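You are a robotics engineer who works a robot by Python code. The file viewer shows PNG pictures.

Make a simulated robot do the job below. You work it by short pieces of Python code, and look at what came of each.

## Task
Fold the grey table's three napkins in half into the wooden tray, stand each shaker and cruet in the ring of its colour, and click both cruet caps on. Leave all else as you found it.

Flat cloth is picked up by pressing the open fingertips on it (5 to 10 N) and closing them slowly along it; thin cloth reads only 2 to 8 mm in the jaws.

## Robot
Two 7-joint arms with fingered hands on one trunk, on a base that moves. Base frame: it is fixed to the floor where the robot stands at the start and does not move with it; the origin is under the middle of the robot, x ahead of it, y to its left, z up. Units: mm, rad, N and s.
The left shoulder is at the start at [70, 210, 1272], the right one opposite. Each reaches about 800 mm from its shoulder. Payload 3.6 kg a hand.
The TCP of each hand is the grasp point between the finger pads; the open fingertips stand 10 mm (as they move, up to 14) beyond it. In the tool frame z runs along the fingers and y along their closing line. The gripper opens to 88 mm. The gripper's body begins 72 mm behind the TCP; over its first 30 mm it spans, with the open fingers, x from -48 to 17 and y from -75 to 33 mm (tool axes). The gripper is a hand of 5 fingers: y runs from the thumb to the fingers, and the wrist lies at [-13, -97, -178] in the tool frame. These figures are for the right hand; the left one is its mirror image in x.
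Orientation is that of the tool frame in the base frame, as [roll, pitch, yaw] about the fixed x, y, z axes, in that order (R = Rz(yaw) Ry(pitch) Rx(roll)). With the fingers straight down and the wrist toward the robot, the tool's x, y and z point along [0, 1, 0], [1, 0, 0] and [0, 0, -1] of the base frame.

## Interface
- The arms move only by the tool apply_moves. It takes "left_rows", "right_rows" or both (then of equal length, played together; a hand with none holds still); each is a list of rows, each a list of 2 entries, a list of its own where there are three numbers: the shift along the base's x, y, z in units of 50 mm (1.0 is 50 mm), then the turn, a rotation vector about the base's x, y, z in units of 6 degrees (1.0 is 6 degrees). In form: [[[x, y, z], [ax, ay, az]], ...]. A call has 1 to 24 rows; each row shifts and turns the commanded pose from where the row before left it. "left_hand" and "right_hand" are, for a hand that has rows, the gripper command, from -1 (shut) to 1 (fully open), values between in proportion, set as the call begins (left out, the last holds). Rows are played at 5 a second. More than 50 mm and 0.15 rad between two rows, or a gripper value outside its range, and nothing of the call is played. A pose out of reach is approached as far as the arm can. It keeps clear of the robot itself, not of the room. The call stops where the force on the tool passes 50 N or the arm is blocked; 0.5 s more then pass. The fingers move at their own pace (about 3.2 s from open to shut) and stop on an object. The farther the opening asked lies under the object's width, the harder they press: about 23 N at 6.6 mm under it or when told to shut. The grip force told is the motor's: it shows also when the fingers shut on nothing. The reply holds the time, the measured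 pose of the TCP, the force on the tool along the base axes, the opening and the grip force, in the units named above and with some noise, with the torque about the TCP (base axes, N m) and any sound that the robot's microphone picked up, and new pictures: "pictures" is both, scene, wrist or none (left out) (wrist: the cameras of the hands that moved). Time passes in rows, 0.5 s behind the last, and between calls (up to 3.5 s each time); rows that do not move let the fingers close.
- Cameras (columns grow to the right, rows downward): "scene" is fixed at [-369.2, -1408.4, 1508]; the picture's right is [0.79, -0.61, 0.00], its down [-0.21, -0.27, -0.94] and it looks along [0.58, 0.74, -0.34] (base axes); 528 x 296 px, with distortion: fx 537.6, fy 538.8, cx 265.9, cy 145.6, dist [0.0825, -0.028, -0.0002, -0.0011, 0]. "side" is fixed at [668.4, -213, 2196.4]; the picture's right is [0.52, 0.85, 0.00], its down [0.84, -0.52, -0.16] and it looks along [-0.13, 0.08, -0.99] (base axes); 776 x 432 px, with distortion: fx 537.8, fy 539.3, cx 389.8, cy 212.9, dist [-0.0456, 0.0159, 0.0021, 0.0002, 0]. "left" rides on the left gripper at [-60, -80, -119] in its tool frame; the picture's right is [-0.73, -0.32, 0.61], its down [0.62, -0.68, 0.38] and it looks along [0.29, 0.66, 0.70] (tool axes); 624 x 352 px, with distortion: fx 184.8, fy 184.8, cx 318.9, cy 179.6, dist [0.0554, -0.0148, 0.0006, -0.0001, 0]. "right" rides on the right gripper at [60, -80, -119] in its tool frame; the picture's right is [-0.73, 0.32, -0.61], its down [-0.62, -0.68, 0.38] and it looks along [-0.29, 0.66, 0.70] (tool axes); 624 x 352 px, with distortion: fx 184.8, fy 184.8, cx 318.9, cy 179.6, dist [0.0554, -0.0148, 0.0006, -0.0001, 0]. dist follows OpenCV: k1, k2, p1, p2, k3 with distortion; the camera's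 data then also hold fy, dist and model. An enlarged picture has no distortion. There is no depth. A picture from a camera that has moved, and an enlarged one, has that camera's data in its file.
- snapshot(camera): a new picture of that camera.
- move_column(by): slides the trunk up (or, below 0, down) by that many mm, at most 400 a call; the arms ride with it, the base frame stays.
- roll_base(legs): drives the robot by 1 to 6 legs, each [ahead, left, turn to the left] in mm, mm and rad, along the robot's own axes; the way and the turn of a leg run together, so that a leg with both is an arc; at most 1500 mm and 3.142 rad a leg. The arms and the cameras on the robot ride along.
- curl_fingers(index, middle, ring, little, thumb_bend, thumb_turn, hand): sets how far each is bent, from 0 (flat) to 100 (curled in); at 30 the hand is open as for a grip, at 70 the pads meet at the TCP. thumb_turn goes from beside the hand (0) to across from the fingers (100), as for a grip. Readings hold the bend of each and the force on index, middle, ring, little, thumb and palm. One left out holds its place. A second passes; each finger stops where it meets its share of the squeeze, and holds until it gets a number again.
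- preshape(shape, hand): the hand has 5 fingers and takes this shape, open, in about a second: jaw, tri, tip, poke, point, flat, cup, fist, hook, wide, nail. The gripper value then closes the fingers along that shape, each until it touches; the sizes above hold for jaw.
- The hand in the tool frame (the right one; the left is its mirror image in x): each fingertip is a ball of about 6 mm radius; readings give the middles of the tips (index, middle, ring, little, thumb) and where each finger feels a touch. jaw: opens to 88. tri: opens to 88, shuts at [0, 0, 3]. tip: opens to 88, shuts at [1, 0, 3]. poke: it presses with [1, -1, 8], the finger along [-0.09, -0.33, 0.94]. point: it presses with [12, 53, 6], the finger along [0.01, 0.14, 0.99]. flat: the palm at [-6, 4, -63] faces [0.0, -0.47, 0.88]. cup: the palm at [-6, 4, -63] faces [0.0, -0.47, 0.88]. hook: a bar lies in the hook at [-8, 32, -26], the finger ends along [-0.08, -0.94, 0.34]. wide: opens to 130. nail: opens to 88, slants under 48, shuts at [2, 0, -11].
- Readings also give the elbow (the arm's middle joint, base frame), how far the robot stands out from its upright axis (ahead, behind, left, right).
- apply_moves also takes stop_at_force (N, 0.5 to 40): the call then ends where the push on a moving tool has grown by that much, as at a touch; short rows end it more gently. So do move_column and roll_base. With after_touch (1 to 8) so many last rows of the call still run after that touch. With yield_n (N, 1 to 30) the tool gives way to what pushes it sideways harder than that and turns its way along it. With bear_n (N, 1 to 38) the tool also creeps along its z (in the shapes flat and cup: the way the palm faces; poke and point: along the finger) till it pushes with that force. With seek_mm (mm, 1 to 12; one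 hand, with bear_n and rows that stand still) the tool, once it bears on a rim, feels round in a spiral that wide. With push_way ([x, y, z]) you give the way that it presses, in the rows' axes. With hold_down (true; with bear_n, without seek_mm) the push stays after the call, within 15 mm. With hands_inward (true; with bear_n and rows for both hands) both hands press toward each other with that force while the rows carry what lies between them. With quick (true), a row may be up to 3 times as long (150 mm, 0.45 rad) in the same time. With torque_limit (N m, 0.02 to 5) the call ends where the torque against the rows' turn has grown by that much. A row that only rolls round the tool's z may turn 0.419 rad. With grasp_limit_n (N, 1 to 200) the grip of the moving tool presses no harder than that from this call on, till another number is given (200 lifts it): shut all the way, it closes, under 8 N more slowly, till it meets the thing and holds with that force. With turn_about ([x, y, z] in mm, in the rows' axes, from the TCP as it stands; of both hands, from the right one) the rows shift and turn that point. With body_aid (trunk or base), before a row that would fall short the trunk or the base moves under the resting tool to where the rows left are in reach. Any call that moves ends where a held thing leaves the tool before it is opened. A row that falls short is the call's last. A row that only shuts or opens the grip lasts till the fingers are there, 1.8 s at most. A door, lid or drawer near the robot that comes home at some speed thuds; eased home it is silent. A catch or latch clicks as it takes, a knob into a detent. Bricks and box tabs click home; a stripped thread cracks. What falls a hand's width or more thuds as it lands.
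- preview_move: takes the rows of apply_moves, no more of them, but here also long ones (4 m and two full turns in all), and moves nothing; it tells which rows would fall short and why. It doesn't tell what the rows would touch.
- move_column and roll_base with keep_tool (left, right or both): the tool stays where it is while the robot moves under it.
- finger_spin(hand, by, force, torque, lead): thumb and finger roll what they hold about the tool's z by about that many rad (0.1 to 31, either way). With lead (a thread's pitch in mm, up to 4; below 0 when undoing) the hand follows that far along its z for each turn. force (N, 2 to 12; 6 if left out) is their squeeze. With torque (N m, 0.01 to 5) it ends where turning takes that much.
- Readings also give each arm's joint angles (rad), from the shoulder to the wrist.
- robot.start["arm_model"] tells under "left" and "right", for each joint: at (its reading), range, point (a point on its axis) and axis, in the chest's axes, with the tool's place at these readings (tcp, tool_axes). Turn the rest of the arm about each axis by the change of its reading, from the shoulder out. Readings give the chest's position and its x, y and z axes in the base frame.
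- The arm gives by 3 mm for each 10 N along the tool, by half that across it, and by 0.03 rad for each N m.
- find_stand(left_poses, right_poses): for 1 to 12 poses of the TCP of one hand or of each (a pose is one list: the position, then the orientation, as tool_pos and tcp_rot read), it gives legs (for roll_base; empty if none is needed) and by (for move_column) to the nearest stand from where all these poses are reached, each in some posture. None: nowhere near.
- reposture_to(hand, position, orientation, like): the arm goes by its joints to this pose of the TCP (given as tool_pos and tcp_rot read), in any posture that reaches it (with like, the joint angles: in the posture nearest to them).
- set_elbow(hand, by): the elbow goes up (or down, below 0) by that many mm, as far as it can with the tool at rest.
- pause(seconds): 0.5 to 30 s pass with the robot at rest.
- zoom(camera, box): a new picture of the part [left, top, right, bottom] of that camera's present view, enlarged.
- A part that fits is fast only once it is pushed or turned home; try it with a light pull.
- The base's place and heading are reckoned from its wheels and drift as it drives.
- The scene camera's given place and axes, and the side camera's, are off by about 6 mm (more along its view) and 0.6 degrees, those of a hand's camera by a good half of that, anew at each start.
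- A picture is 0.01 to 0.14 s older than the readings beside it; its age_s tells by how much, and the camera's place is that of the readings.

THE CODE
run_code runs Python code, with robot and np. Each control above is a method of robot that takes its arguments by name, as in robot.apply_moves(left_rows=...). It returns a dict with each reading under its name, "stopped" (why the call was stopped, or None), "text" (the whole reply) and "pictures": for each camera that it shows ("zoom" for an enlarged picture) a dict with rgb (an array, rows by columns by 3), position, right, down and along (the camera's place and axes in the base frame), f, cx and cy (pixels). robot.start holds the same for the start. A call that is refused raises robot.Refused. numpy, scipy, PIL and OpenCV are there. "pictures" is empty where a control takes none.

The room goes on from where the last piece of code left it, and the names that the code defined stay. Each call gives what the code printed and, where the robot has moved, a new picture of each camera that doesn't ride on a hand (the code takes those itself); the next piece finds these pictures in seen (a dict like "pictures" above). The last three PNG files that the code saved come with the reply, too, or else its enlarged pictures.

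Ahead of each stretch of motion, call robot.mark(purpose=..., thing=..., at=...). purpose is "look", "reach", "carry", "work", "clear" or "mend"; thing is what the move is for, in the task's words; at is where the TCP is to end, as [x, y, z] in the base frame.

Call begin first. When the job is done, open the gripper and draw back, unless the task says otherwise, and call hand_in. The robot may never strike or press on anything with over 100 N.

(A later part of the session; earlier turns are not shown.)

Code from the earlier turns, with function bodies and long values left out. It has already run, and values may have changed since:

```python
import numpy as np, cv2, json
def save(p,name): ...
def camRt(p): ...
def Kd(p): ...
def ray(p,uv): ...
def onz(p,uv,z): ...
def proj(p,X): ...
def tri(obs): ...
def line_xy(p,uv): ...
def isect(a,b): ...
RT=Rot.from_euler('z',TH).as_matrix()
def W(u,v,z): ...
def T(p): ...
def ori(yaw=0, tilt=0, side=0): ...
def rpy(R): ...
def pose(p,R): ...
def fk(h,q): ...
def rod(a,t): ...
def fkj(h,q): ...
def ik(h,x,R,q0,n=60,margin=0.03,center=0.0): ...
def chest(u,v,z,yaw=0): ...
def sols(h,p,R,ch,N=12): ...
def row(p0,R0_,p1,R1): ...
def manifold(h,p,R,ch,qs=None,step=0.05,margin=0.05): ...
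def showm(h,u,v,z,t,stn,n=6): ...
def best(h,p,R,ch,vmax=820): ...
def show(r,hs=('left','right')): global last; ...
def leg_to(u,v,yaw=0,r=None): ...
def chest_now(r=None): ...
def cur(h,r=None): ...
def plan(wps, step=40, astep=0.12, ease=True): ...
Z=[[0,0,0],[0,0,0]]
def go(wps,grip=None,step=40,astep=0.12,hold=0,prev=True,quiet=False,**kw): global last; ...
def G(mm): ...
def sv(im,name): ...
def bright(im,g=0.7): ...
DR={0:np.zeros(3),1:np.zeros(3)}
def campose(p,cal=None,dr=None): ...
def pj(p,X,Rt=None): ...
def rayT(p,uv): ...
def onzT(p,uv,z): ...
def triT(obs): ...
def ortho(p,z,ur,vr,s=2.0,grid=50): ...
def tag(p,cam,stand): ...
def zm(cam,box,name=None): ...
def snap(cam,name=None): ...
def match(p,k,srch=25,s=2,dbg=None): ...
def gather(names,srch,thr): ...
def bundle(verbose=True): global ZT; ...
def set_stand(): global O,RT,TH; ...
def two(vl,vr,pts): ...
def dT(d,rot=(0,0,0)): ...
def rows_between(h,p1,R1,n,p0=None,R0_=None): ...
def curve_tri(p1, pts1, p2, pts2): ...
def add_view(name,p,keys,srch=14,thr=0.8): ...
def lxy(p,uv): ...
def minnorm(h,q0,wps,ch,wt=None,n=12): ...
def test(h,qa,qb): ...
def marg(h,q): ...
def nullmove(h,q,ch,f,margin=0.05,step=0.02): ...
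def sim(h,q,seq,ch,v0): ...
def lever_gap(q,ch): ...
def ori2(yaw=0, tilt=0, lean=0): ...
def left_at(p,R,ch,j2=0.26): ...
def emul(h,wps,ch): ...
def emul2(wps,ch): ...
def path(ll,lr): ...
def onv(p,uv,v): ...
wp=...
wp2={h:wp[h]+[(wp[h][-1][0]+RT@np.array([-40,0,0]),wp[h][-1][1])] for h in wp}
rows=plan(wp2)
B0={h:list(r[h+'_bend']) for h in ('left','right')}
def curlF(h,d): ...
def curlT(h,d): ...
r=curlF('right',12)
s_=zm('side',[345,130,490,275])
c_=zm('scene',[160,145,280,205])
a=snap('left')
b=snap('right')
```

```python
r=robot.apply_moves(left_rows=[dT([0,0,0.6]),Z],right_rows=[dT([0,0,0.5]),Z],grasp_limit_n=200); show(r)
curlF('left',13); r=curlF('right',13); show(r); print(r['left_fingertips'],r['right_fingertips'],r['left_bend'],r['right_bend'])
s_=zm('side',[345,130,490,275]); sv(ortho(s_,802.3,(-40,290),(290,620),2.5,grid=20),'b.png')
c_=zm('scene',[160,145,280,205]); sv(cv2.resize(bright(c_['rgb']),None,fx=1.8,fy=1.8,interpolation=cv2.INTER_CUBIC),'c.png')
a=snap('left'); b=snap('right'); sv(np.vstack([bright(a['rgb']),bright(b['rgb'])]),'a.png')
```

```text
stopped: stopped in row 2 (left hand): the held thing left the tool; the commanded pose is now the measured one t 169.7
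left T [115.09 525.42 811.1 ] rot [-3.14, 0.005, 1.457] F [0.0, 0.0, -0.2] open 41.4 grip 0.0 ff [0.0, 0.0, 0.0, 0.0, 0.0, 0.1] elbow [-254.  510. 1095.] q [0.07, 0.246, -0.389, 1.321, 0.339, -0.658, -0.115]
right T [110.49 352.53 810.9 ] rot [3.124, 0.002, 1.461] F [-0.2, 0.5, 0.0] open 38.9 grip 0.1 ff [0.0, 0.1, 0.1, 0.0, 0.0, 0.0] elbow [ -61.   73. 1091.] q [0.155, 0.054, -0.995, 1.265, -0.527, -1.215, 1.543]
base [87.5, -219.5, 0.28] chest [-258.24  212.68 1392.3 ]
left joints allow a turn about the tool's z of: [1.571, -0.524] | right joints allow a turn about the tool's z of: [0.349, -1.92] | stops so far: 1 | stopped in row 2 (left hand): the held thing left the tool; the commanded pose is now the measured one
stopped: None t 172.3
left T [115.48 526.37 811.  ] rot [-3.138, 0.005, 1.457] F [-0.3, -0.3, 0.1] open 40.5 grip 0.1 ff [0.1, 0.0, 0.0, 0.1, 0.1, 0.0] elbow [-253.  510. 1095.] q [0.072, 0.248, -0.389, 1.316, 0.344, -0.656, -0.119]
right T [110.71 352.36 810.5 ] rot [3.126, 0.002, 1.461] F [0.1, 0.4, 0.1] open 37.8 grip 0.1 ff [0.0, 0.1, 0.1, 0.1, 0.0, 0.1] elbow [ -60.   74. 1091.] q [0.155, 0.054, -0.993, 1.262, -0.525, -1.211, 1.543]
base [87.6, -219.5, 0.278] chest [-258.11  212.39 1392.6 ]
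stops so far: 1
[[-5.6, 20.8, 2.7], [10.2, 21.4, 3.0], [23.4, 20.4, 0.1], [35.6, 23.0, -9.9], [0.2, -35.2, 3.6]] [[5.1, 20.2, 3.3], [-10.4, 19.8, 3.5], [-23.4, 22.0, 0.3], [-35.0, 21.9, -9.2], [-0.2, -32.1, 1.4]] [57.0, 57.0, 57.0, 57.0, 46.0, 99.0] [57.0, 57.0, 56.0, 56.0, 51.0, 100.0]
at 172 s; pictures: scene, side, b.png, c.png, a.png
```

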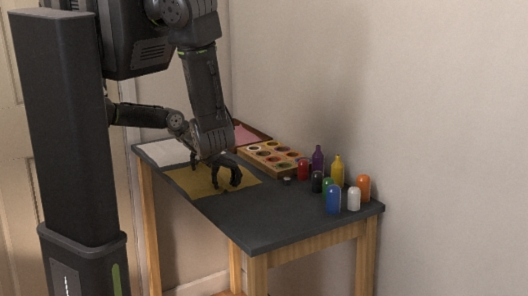

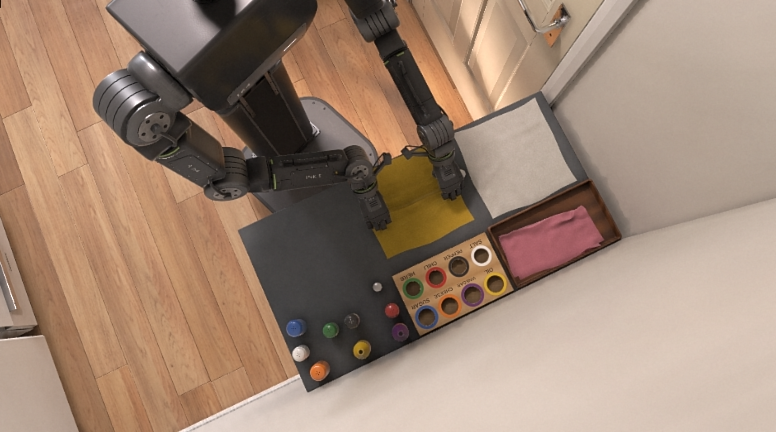

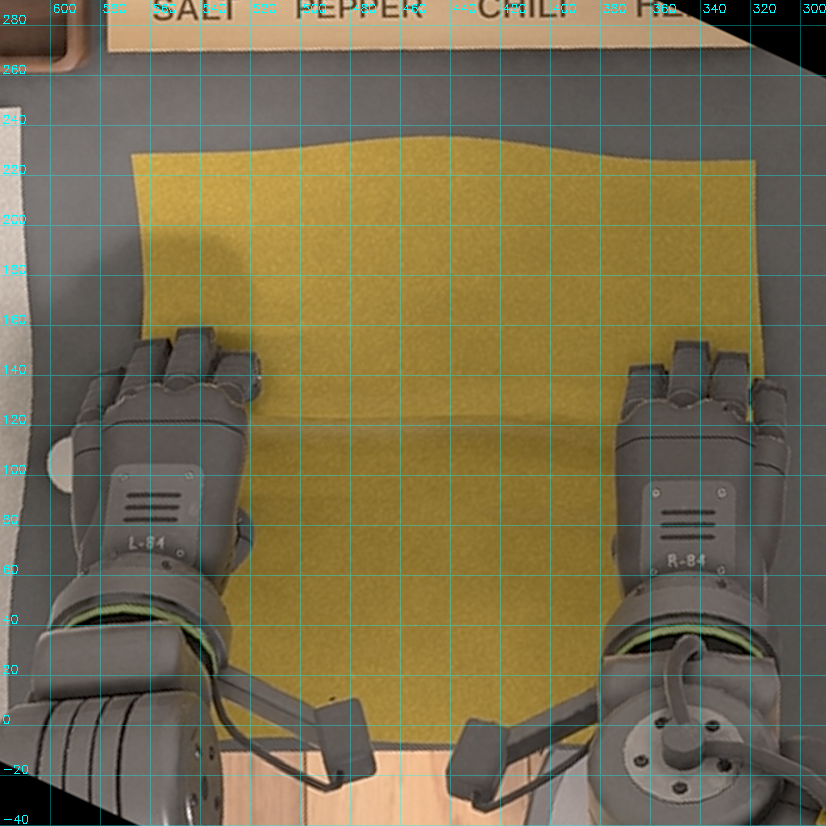

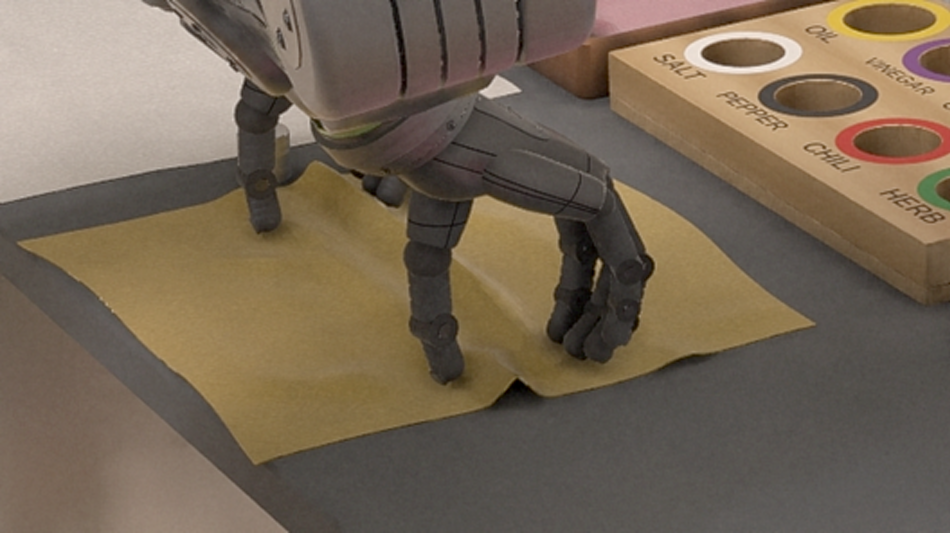

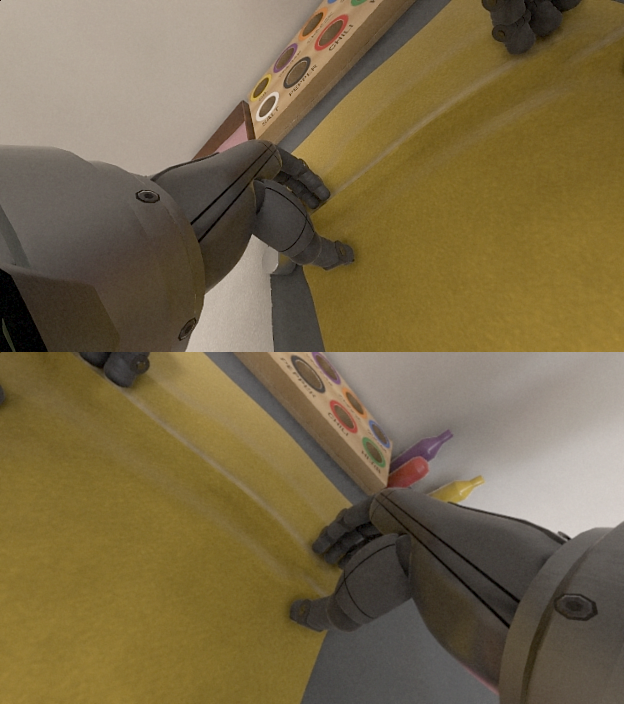

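```python
r=robot.apply_moves(left_rows=[Z]*3,right_rows=[Z]*3,bear_n=4); show(r)
curlT('left',14); r=curlT('right',14); show(r); print(r['left_fingertips'],r['right_fingertips'],r['left_bend'],r['right_bend'])
def look_y():
    global s_,c_,a,b
    s_=zm('side',[345,130,490,275]); sv(ortho(s_,802.3,(-40,290),(290,620),2.5,grid=20),'b.png')
    c_=zm('scene',[160,145,280,205]); sv(cv2.resize(bright(c_['rgb']),None,fx=1.8,fy=1.8,interpolation=cv2.INTER_CUBIC),'c.png')
    a=snap('left'); b=snap('right'); sv(np.vstack([bright(a['rgb']),bright(b['rgb'])]),'a.png')
look_y()
```

```text
stopped: None t 173.2
left T [115.82 526.   810.4 ] rot [3.14, 0.004, 1.459] F [0.8, 1.6, 4.9] open 40.3 grip 0.0 ff [0.0, 0.0, 0.0, 0.1, 0.0, 0.0] elbow [-253.  510. 1095.] q [0.075, 0.244, -0.389, 1.307, 0.342, -0.648, -0.12]
right T [111.05 352.9  810.1 ] rot [3.128, 0.0, 1.461] F [-0.1, -1.1, 5.8] open 38.3 grip 0.1 ff [0.1, 0.1, 0.0, 0.0, 0.0, 0.0] elbow [ -60.   75. 1092.] q [0.159, 0.049, -0.991, 1.251, -0.524, -1.206, 1.545]
base [87.6, -219.5, 0.278] chest [-259.25  211.86 1392.9 ]
left joints allow a turn about the tool's z of: [1.396, -0.524] | right joints allow a turn about the tool's z of: [0.349, -1.92] | stops so far: 1
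stopped: None t 174.9
left T [115.02 526.01 810.7 ] rot [-3.14, 0.003, 1.457] F [-1.2, 1.1, 4.9] open 30.8 grip 0.1 ff [0.0, 0.0, 0.0, 0.1, 0.0, 0.0] elbow [-252.  510. 1095.] q [0.077, 0.244, -0.391, 1.306, 0.344, -0.654, -0.119]
right T [108.93 352.96 810.6 ] rot [3.135, 0.0, 1.463] F [-3.1, -0.5, 7.5] open 35.6 grip 0.3 ff [0.1, 0.1, 0.0, 0.1, 0.2, 0.0] elbow [ -60.   75. 1091.] q [0.157, 0.051, -0.99, 1.258, -0.515, -1.208, 1.536]
base [87.5, -219.5, 0.278] chest [-260.55  211.71 1392.7 ]
stops so far: 1
[[-4.9, 20.2, 2.6], [10.0, 20.8, 2.6], [23.4, 20.4, 0.1], [35.6, 23.0, -9.9], [-1.3, -25.2, 3.6]] [[5.1, 20.2, 3.3], [-10.4, 19.8, 3.5], [-23.4, 22.0, 0.3], [-35.0, 21.9, -9.2], [-0.4, -29.3, 3.4]] [57.0, 56.0, 57.0, 57.0, 55.0, 100.0] [57.0, 57.0, 56.0, 56.0, 52.0, 100.0]
at 175 s; pictures: scene, side, b.png, c.png, a.png
```

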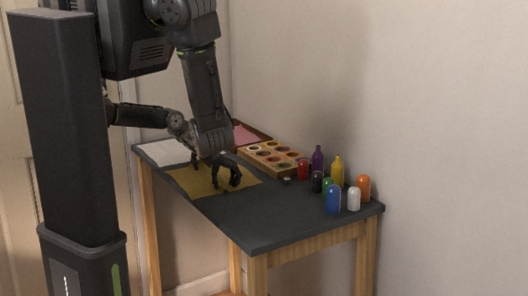

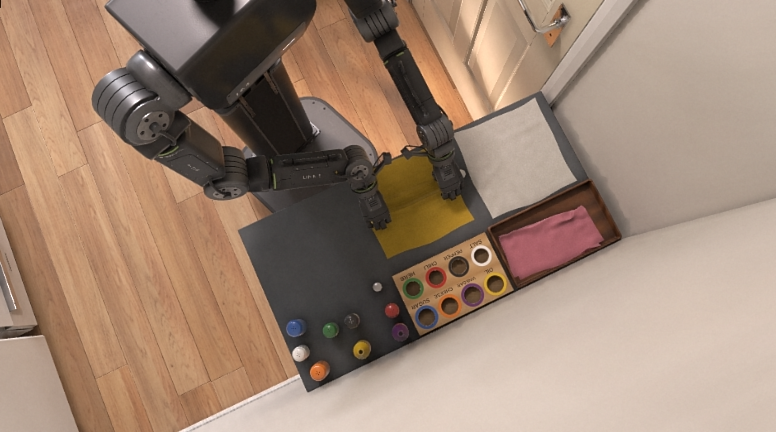

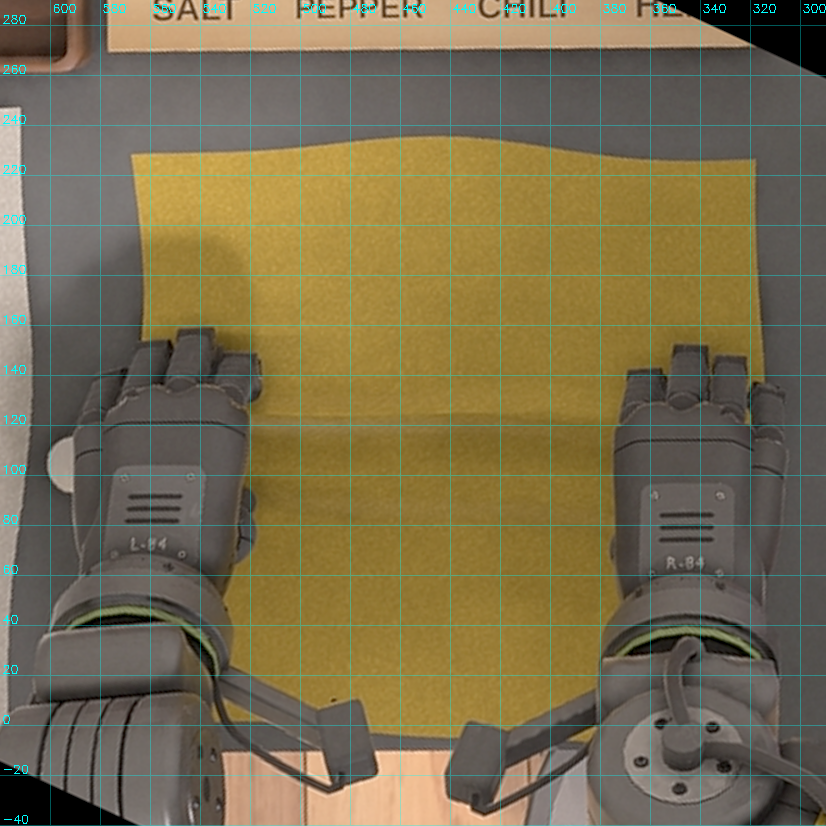

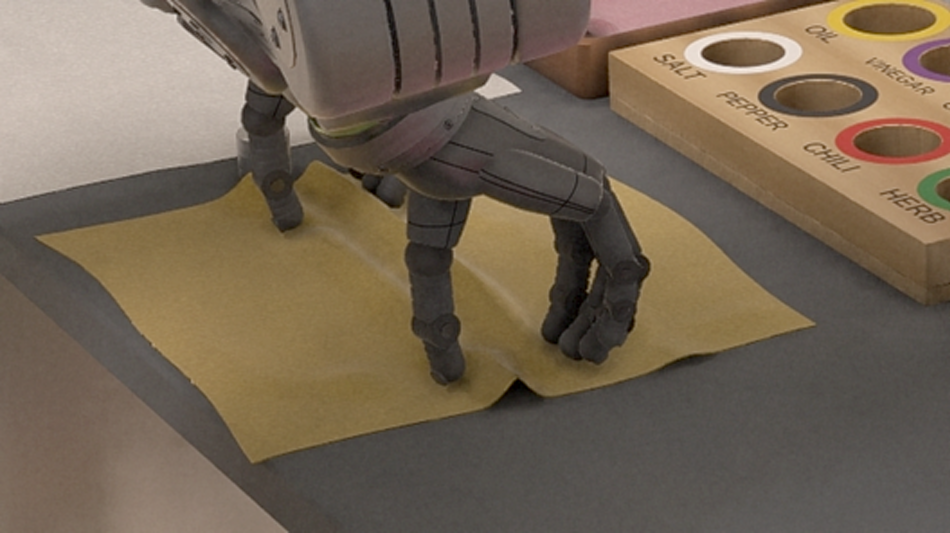

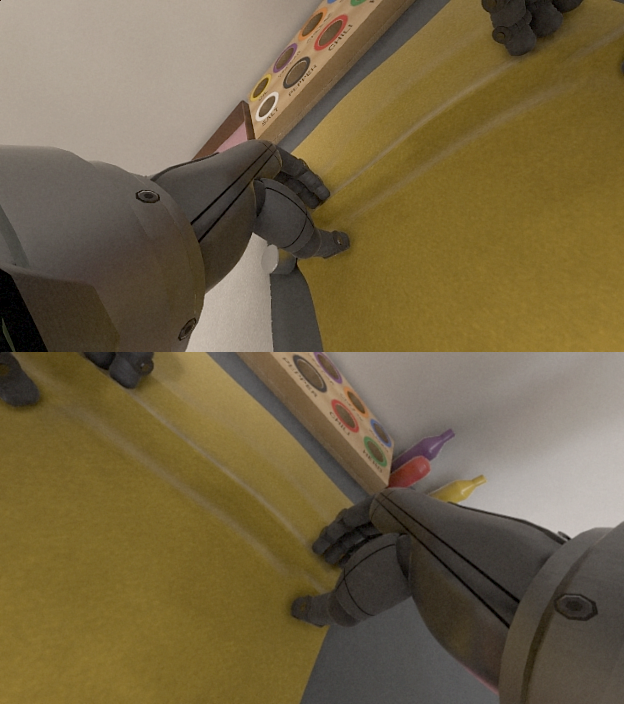

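```python
robot.mark(purpose='mend',thing='yellow napkin',at=list(W(122,526,810)))
r=go({'left':[(W(117,526,822),ori())],'right':[(W(112,353,822),ori(0,0.5))]},step=12,quiet=True)
r=go({'left':[(W(122,526,822),ori()),(W(122,526,811),ori())],'right':[(W(117.5,353,822),ori(0,0.5)),(W(117.5,353,811),ori(0,0.5))]},grip={'left':G(26),'right':G(30)},step=[2,8],quiet=True)
r=robot.apply_moves(left_rows=[Z]*3,right_rows=[Z]*3,bear_n=3.5); show(r); print(r['left_fingertips'],r['right_fingertips'])
look_y()
```

```text
stopped stopped in row 1 (right hand): the held thing left the tool; the commanded pose is now the measured one
stopped: None t 178.7
left T [122.67 525.99 810.4 ] rot [3.138, -0.002, 1.457] F [-0.9, 0.7, 4.2] open 27.1 grip 0.1 ff [0.1, 0.0, 0.0, 0.1, 0.0, 0.0] elbow [-246.  509. 1096.] q [0.094, 0.234, -0.393, 1.285, 0.333, -0.646, -0.119]
right T [117.63 353.46 810.2 ] rot [3.133, 0.002, 1.454] F [0.3, -0.1, 3.3] open 31.5 grip 0.0 ff [0.0, 0.1, 0.0, 0.1, 0.1, 0.0] elbow [ -57.   78. 1092.] q [0.168, 0.044, -0.974, 1.241, -0.513, -1.201, 1.531]
base [87.6, -219.5, 0.278] chest [-258.98  212.09 1392.7 ]
left joints allow a turn about the tool's z of: [1.396, -0.524] | right joints allow a turn about the tool's z of: [0.349, -1.571] | stops so far: 1
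[[-5.3, 17.6, 3.8], [8.7, 19.0, 3.1], [23.3, 19.6, -0.3], [35.6, 21.2, -10.7], [-0.4, -19.9, 2.3]] [[5.1, 20.2, 3.3], [-9.5, 21.1, 2.3], [-23.4, 22.0, 0.3], [-35.0, 21.9, -9.2], [0.1, -22.2, 1.9]]
at 179 s; pictures: scene, side, b.png, c.png, a.png
```

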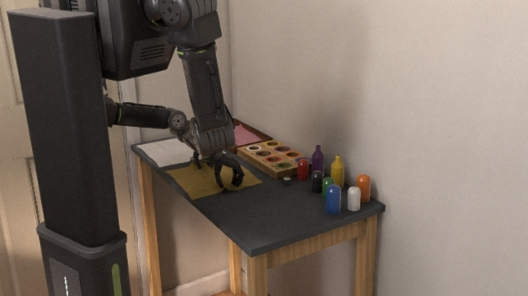

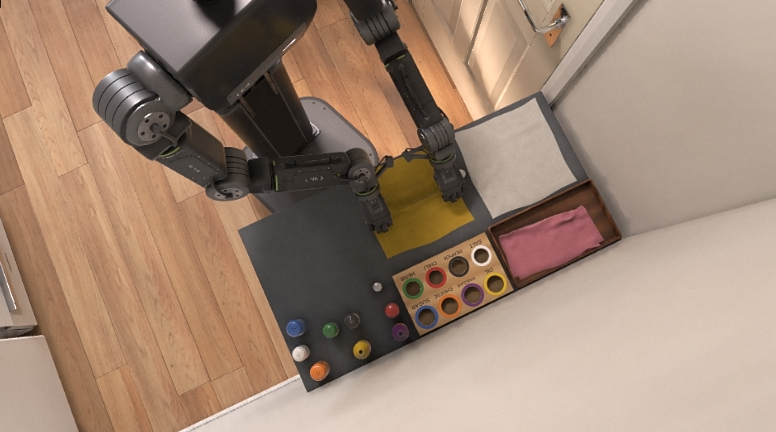

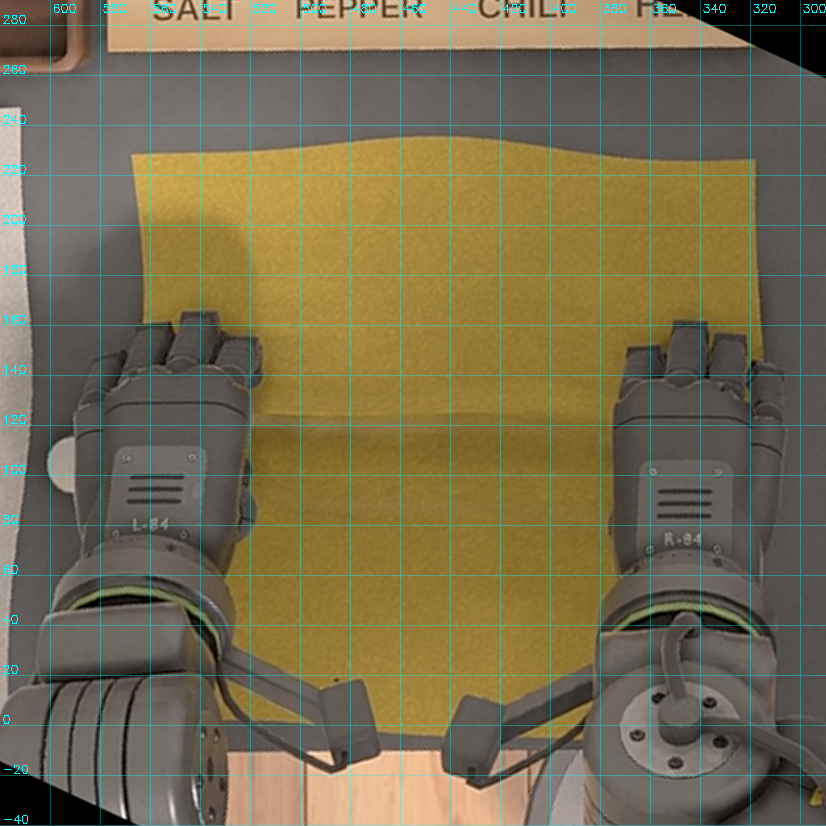

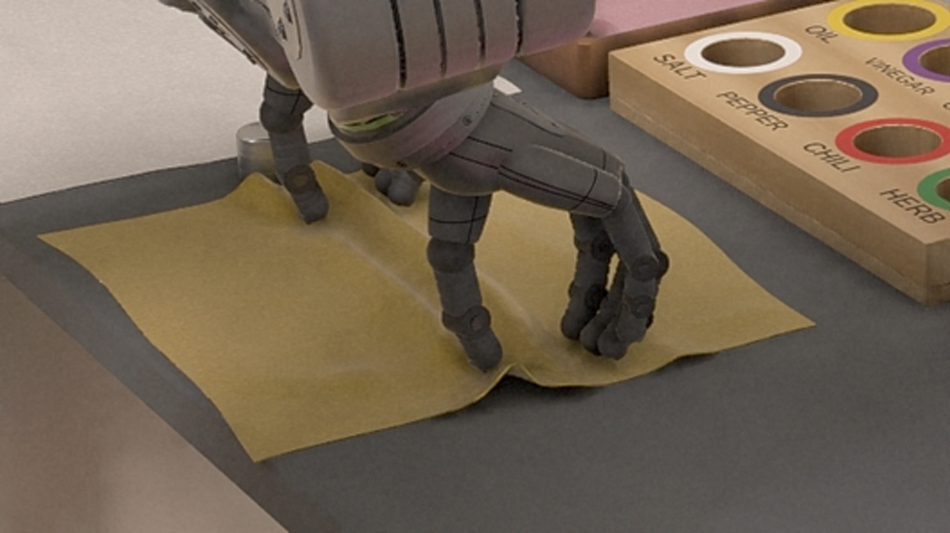

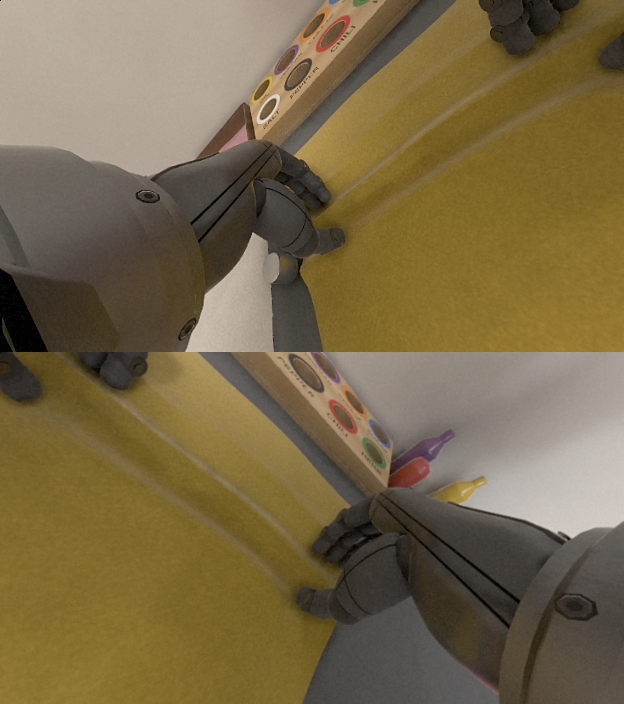

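```python
robot.mark(purpose='work',thing='yellow napkin',at=list(W(122,526,811)))
rw=[Z,Z,dT([0,0,0.3]),dT([0,0,0.4]),dT([0,0,0.4]),Z,Z]
r=robot.apply_moves(left_rows=rw,right_rows=rw,left_hand=-1,right_hand=-1,grasp_limit_n=200); show(r); print(r['left_fingertips'],r['right_fingertips'])
s_=zm('side',[345,130,490,275]); sv(ortho(s_,802.3,(-40,290),(290,620),2.5,grid=20),'b.png')
c_=zm('scene',[175,150,265,200]); sv(cv2.resize(bright(c_['rgb']),None,fx=1.8,fy=1.8,interpolation=cv2.INTER_CUBIC),'c.png')
a=zm('left',[450,0,624,110]); b=zm('right',[0,0,174,110]); sv(np.vstack([bright(a['rgb']),bright(b['rgb'])]),'a.png')
```

```text
stopped: None t 181.8
left T [123.06 526.14 811.1 ] rot [3.138, 0.0, 1.459] F [0.8, -0.7, 4.7] open 0.0 grip 22.6 ff [0.0, 0.0, 0.1, 0.1, 0.0, 0.0] elbow [-246.  509. 1096.] q [0.093, 0.234, -0.393, 1.29, 0.333, -0.649, -0.117]
right T [117.76 354.08 810.3 ] rot [3.135, 0.0, 1.454] F [-0.6, 2.0, 1.9] open 0.0 grip 23.1 ff [0.1, 0.1, 0.1, 0.1, 0.1, 0.0] elbow [ -57.   78. 1092.] q [0.168, 0.044, -0.974, 1.241, -0.511, -1.201, 1.529]
base [87.6, -219.5, 0.278] chest [-258.72  212.42 1392.6 ]
left joints allow a turn about the tool's z of: [1.396, -0.524] | right joints allow a turn about the tool's z of: [0.349, -1.571] | stops so far: 1
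[[-6.0, 0.7, 3.7], [8.9, -4.0, 2.0], [23.7, -1.8, -0.6], [34.7, 0.3, -10.2], [-0.4, -10.1, 1.4]] [[5.1, 3.6, 4.4], [-8.8, 9.9, 1.6], [-22.6, 1.8, 1.3], [-36.0, 3.3, -10.1], [-2.4, -2.4, 0.8]]
at 182 s; pictures: scene, side, b.png, c.png, a.png
```

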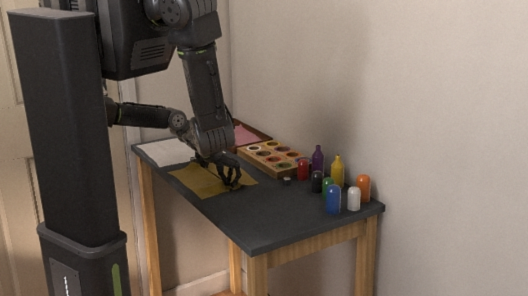

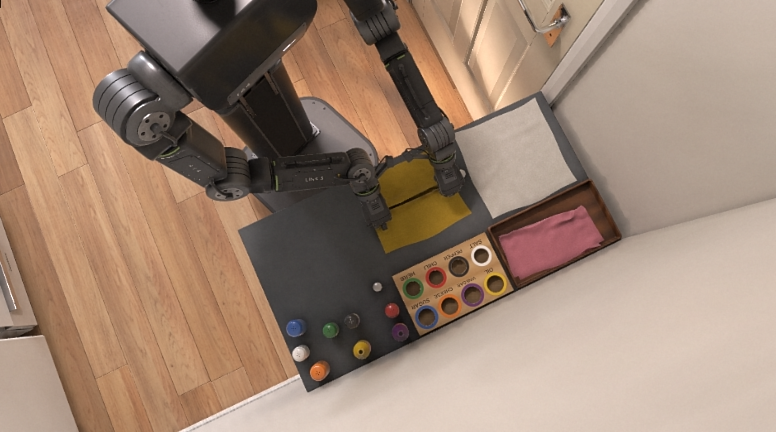

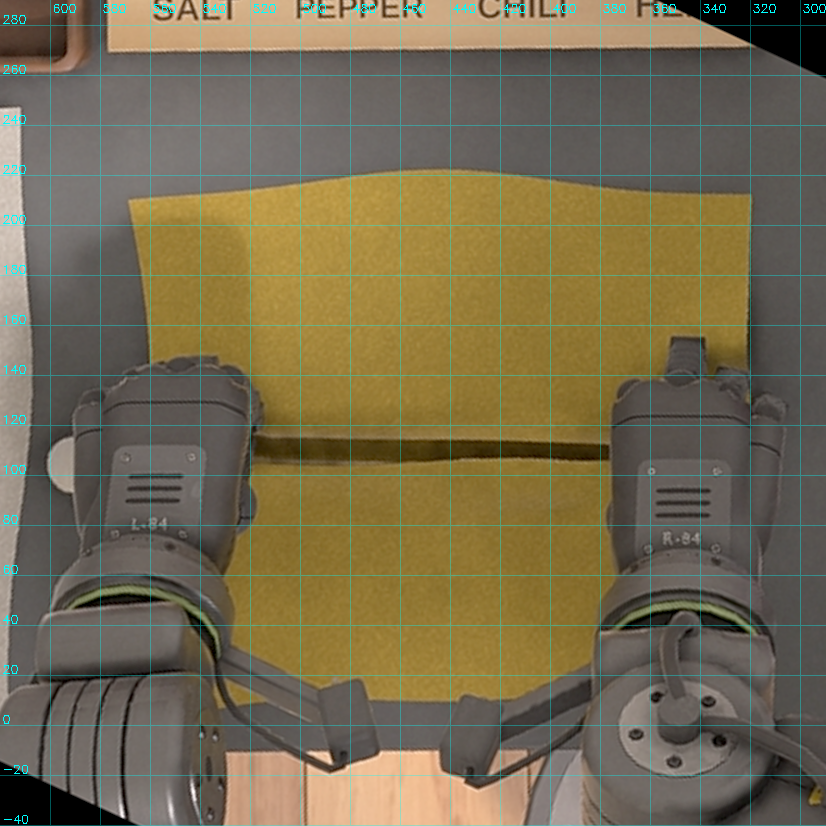

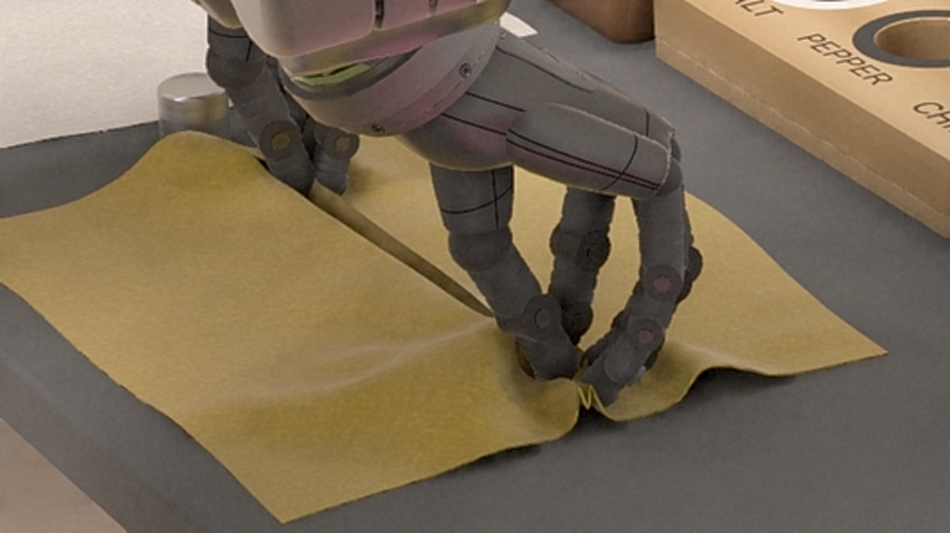

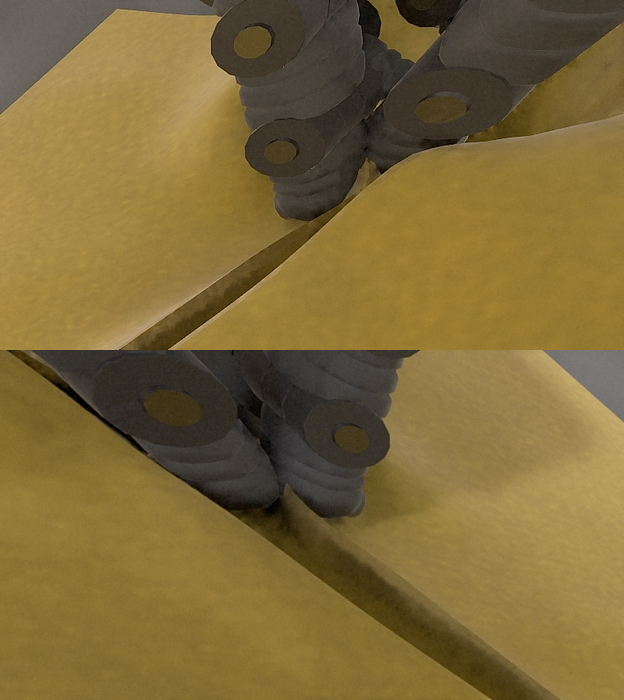

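```python
robot.mark(purpose='carry',thing='yellow napkin',at=list(W(150,530,960)))
r=go({'left':[(W(122,525,822),ori()),(W(120,524,870),ori(2,6))],'right':[(W(118,354.5,822),ori()),(W(118,355,870),ori(4,6))]},step=[5,16])
print(r['left_fingertips'],r['right_fingertips'])
c_=zm('scene',[165,125,265,200]); sv(cv2.resize(bright(c_['rgb']),None,fx=1.8,fy=1.8,interpolation=cv2.INTER_CUBIC),'c.png')
a=snap('left'); b=snap('right'); sv(np.vstack([bright(a['rgb']),bright(b['rgb'])]),'a.png')
```

```text
stopped: None t 183.8
left T [119.47 523.21 868.2 ] rot [3.04, 0.002, 1.49] F [-0.3, -3.5, -0.5] open 0.0 grip 22.7 ff [0.0, 0.0, 0.0, 0.0, 0.1, 0.0] elbow [-282.  506. 1094.] q [-0.023, 0.267, -0.333, 1.578, 0.272, -0.723, -0.04]
right T [118.39 353.85 869.4 ] rot [3.042, 0.0, 1.527] F [0.0, 2.1, -0.6] open 0.0 grip 22.8 ff [0.0, 0.1, 0.0, 0.1, 0.0, 0.0] elbow [ -59.   51. 1090.] q [0.129, 0.122, -0.998, 1.518, -0.565, -1.321, 1.421]
base [87.6, -219.5, 0.278] chest [-258.1  212.3 1392.6]
left joints allow a turn about the tool's z of: [3.316, -0.524] | right joints allow a turn about the tool's z of: [0.349, -1.745] | stops so far: 1
[[-5.8, 1.3, 2.5], [8.9, -4.0, 2.0], [23.7, -1.8, -0.6], [34.7, 0.3, -10.2], [-1.0, -8.2, 2.1]] [[6.1, 2.4, 3.4], [-9.7, 11.8, 1.7], [-23.0, 1.1, 0.9], [-36.1, 2.5, -10.3], [-4.2, 2.1, 0.3]]
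at 184 s; pictures: scene, side, c.png, a.png
```

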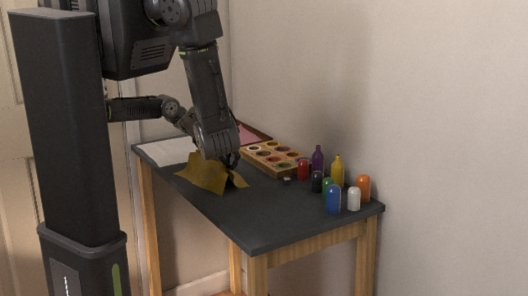

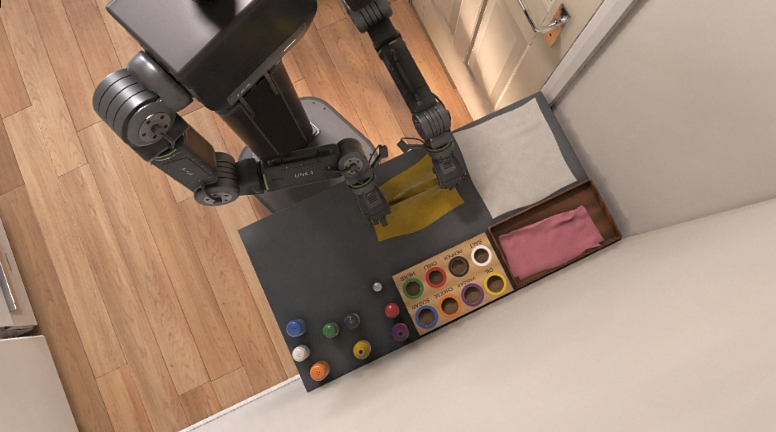

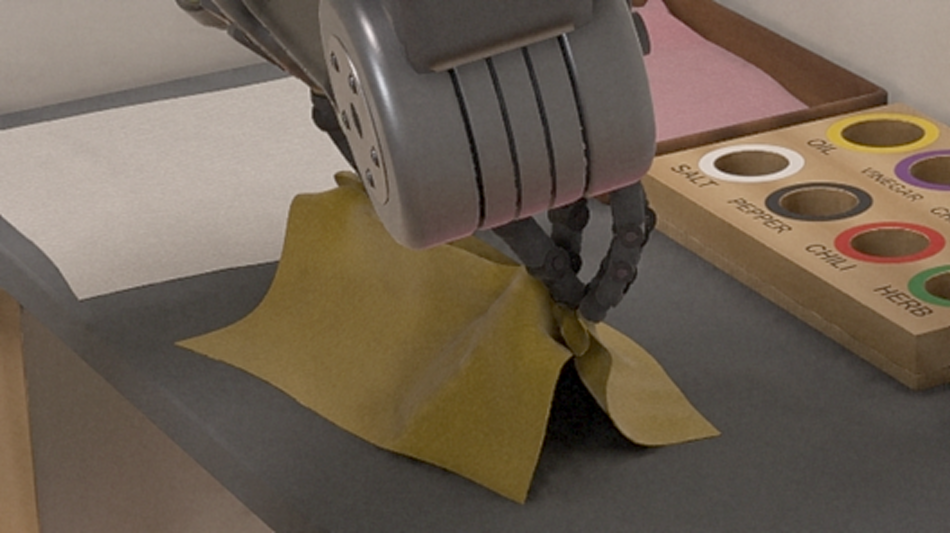

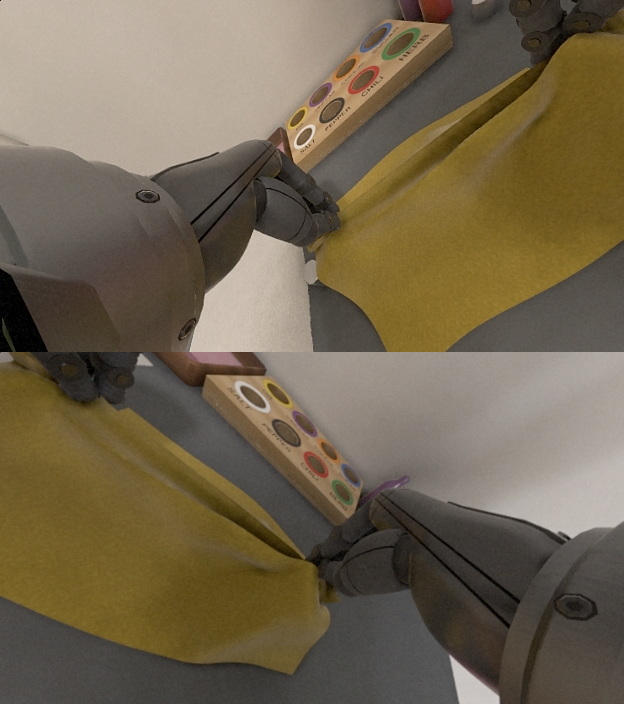

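```python
r=go({'left':[(W(160,530,972),ori2(8,22,6))],'right':[(W(160,363,972),ori2(12,22,4))]},step=25)
c_=zm('scene',[175,110,275,195]); sv(cv2.resize(bright(c_['rgb']),None,fx=1.8,fy=1.8,interpolation=cv2.INTER_CUBIC),'c.png')
a=snap('left'); b=snap('right'); sv(np.vstack([bright(a['rgb']),bright(b['rgb'])]),'a.png')
s_=zm('side',[345,150,490,275],'b.png')
```

```text
stopped: None t 185.6
left T [160.22 530.35 973.3 ] rot [2.757, -0.104, 1.634] F [-0.6, -4.1, -1.6] open 0.0 grip 22.9 ff [0.0, 0.0, 0.0, 0.0, 0.1, 0.0] elbow [-287.  488. 1090.] q [-0.061, 0.213, -0.312, 1.845, -0.094, -0.71, 0.202]
right T [160.14 362.83 972.6 ] rot [2.753, -0.066, 1.69] F [-0.8, 1.0, -1.1] open 0.0 grip 22.9 ff [0.0, 0.0, 0.1, 0.0, 0.0, 0.0] elbow [ -57.   20. 1091.] q [0.098, 0.216, -0.942, 1.822, -0.731, -1.23, 1.271]
base [87.6, -219.5, 0.278] chest [-257.97  212.11 1392.3 ]
left joints allow a turn about the tool's z of: [4.712, -0.349] | right joints allow a turn about the tool's z of: [0.524, -5.236] | stops so far: 1
at 187 s; pictures: scene, side, c.png, a.png, b.png
```

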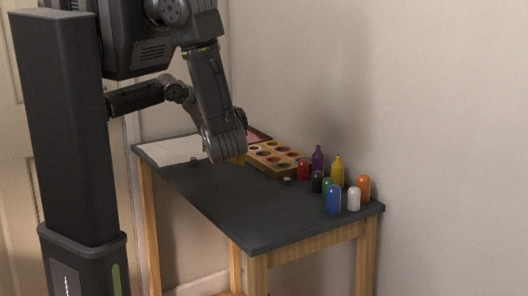

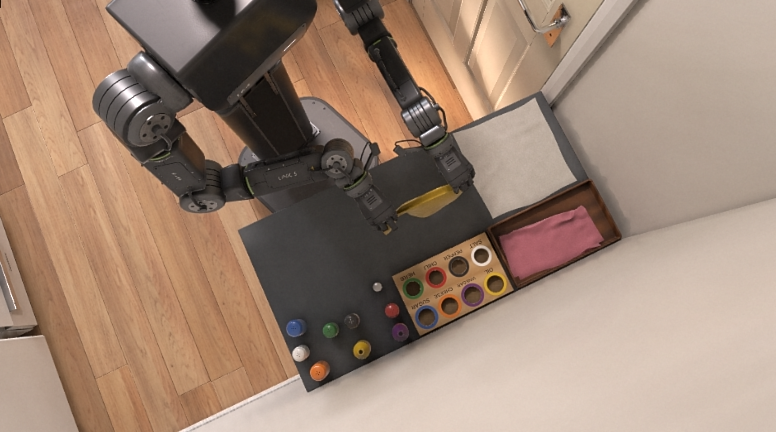

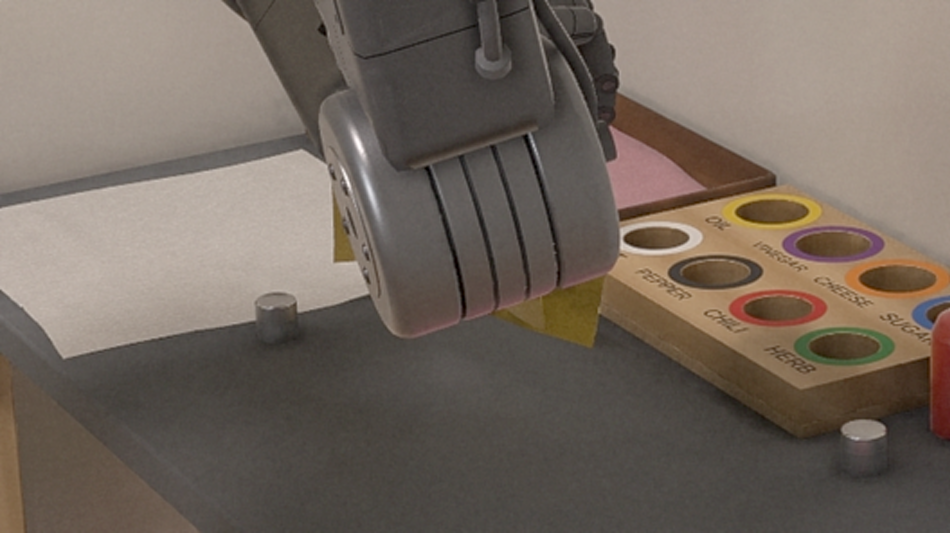

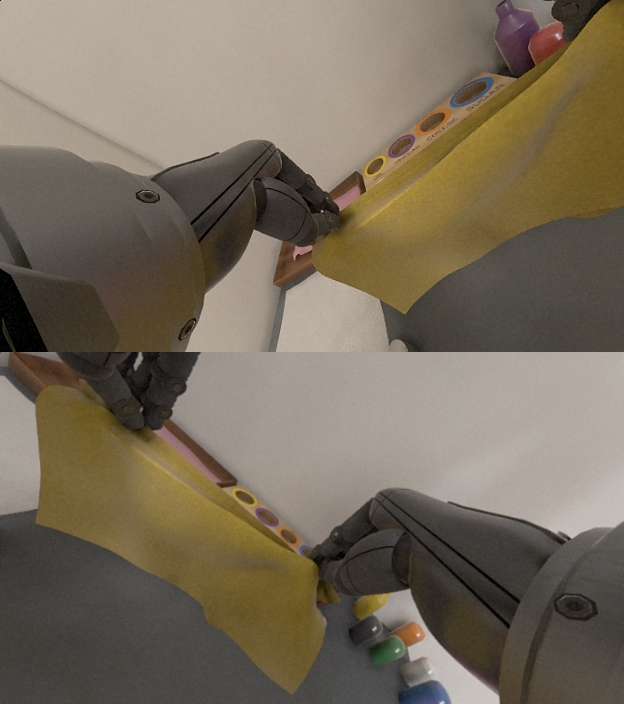

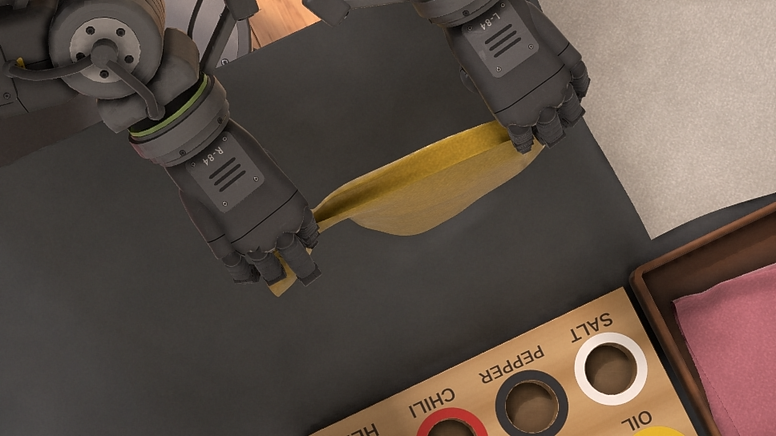

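```python
robot.mark(purpose='carry',thing='yellow napkin',at=list(W(300,820,975)))
r=go({'left':[(W(215,570,975),ori2(12,26,8))],'right':[(W(215,407,975),ori2(14,26,5))]},step=30)
if r and not r['stopped']:
    lg=leg_to(-188,442,22); print(lg)
    r=robot.roll_base(legs=[lg]); STAND=5; DR[5]=DR[4].copy(); show(r); print(lever_gap(r['left_joint angles'],chest_now()))
    c_=zm('scene',[175,75,285,165]); sv(cv2.resize(bright(c_['rgb']),None,fx=1.8,fy=1.8,interpolation=cv2.INTER_CUBIC),'c.png')
    a=snap('left'); b=snap('right'); sv(np.vstack([bright(a['rgb'],.6),bright(b['rgb'],.6)]),'a.png')
    s_=zm('side',[490,150,640,275],'b.png')
```

```text
stopped: None t 188.3
left T [214.84 569.71 973.9 ] rot [2.684, -0.118, 1.726] F [-0.6, -2.9, -1.7] open 0.0 grip 22.9 ff [0.0, 0.0, 0.1, 0.0, 0.0, 0.0] elbow [-238.  506. 1095.] q [0.113, 0.209, -0.344, 1.623, -0.229, -0.618, 0.387]
right T [214.52 406.89 975.  ] rot [2.686, -0.082, 1.736] F [-1.1, -1.0, -1.7] open 0.0 grip 23.0 ff [0.0, 0.0, 0.1, 0.0, 0.0, 0.1] elbow [ -24.   58. 1099.] q [0.244, 0.141, -0.923, 1.606, -0.716, -1.089, 1.304]
base [87.6, -219.5, 0.278] chest [-257.69  212.24 1392.3 ]
left joints allow a turn about the tool's z of: [4.538, -0.349] | right joints allow a turn about the tool's z of: [0.524, -1.92] | stops so far: 1
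[153.6890606611524, 187.06025317069503, -0.009592804936900179]
stopped: None t 190.9
left T [292.02 792.9  974.6 ] rot [2.684, -0.119, 1.718] F [0.0, -3.4, -1.2] open 0.0 grip 23.1 ff [0.1, 0.0, 0.0, 0.0, 0.1, 0.0] elbow [-161.  733. 1095.] q [0.112, 0.209, -0.344, 1.625, -0.229, -0.62, 0.387]
right T [290.38 630.13 975.  ] rot [2.683, -0.077, 1.729] F [-0.4, -0.7, -1.8] open 0.0 grip 22.7 ff [0.1, 0.1, 0.0, 0.0, 0.0, 0.0] elbow [  50.  284. 1099.] q [0.244, 0.14, -0.925, 1.602, -0.719, -1.093, 1.302]
base [186.2, -4.5, 0.263] chest [-183.58  439.3  1392.3 ]
stops so far: 1
128.32106818771157
at 192 s; pictures: scene, side, c.png, a.png, b.png
```

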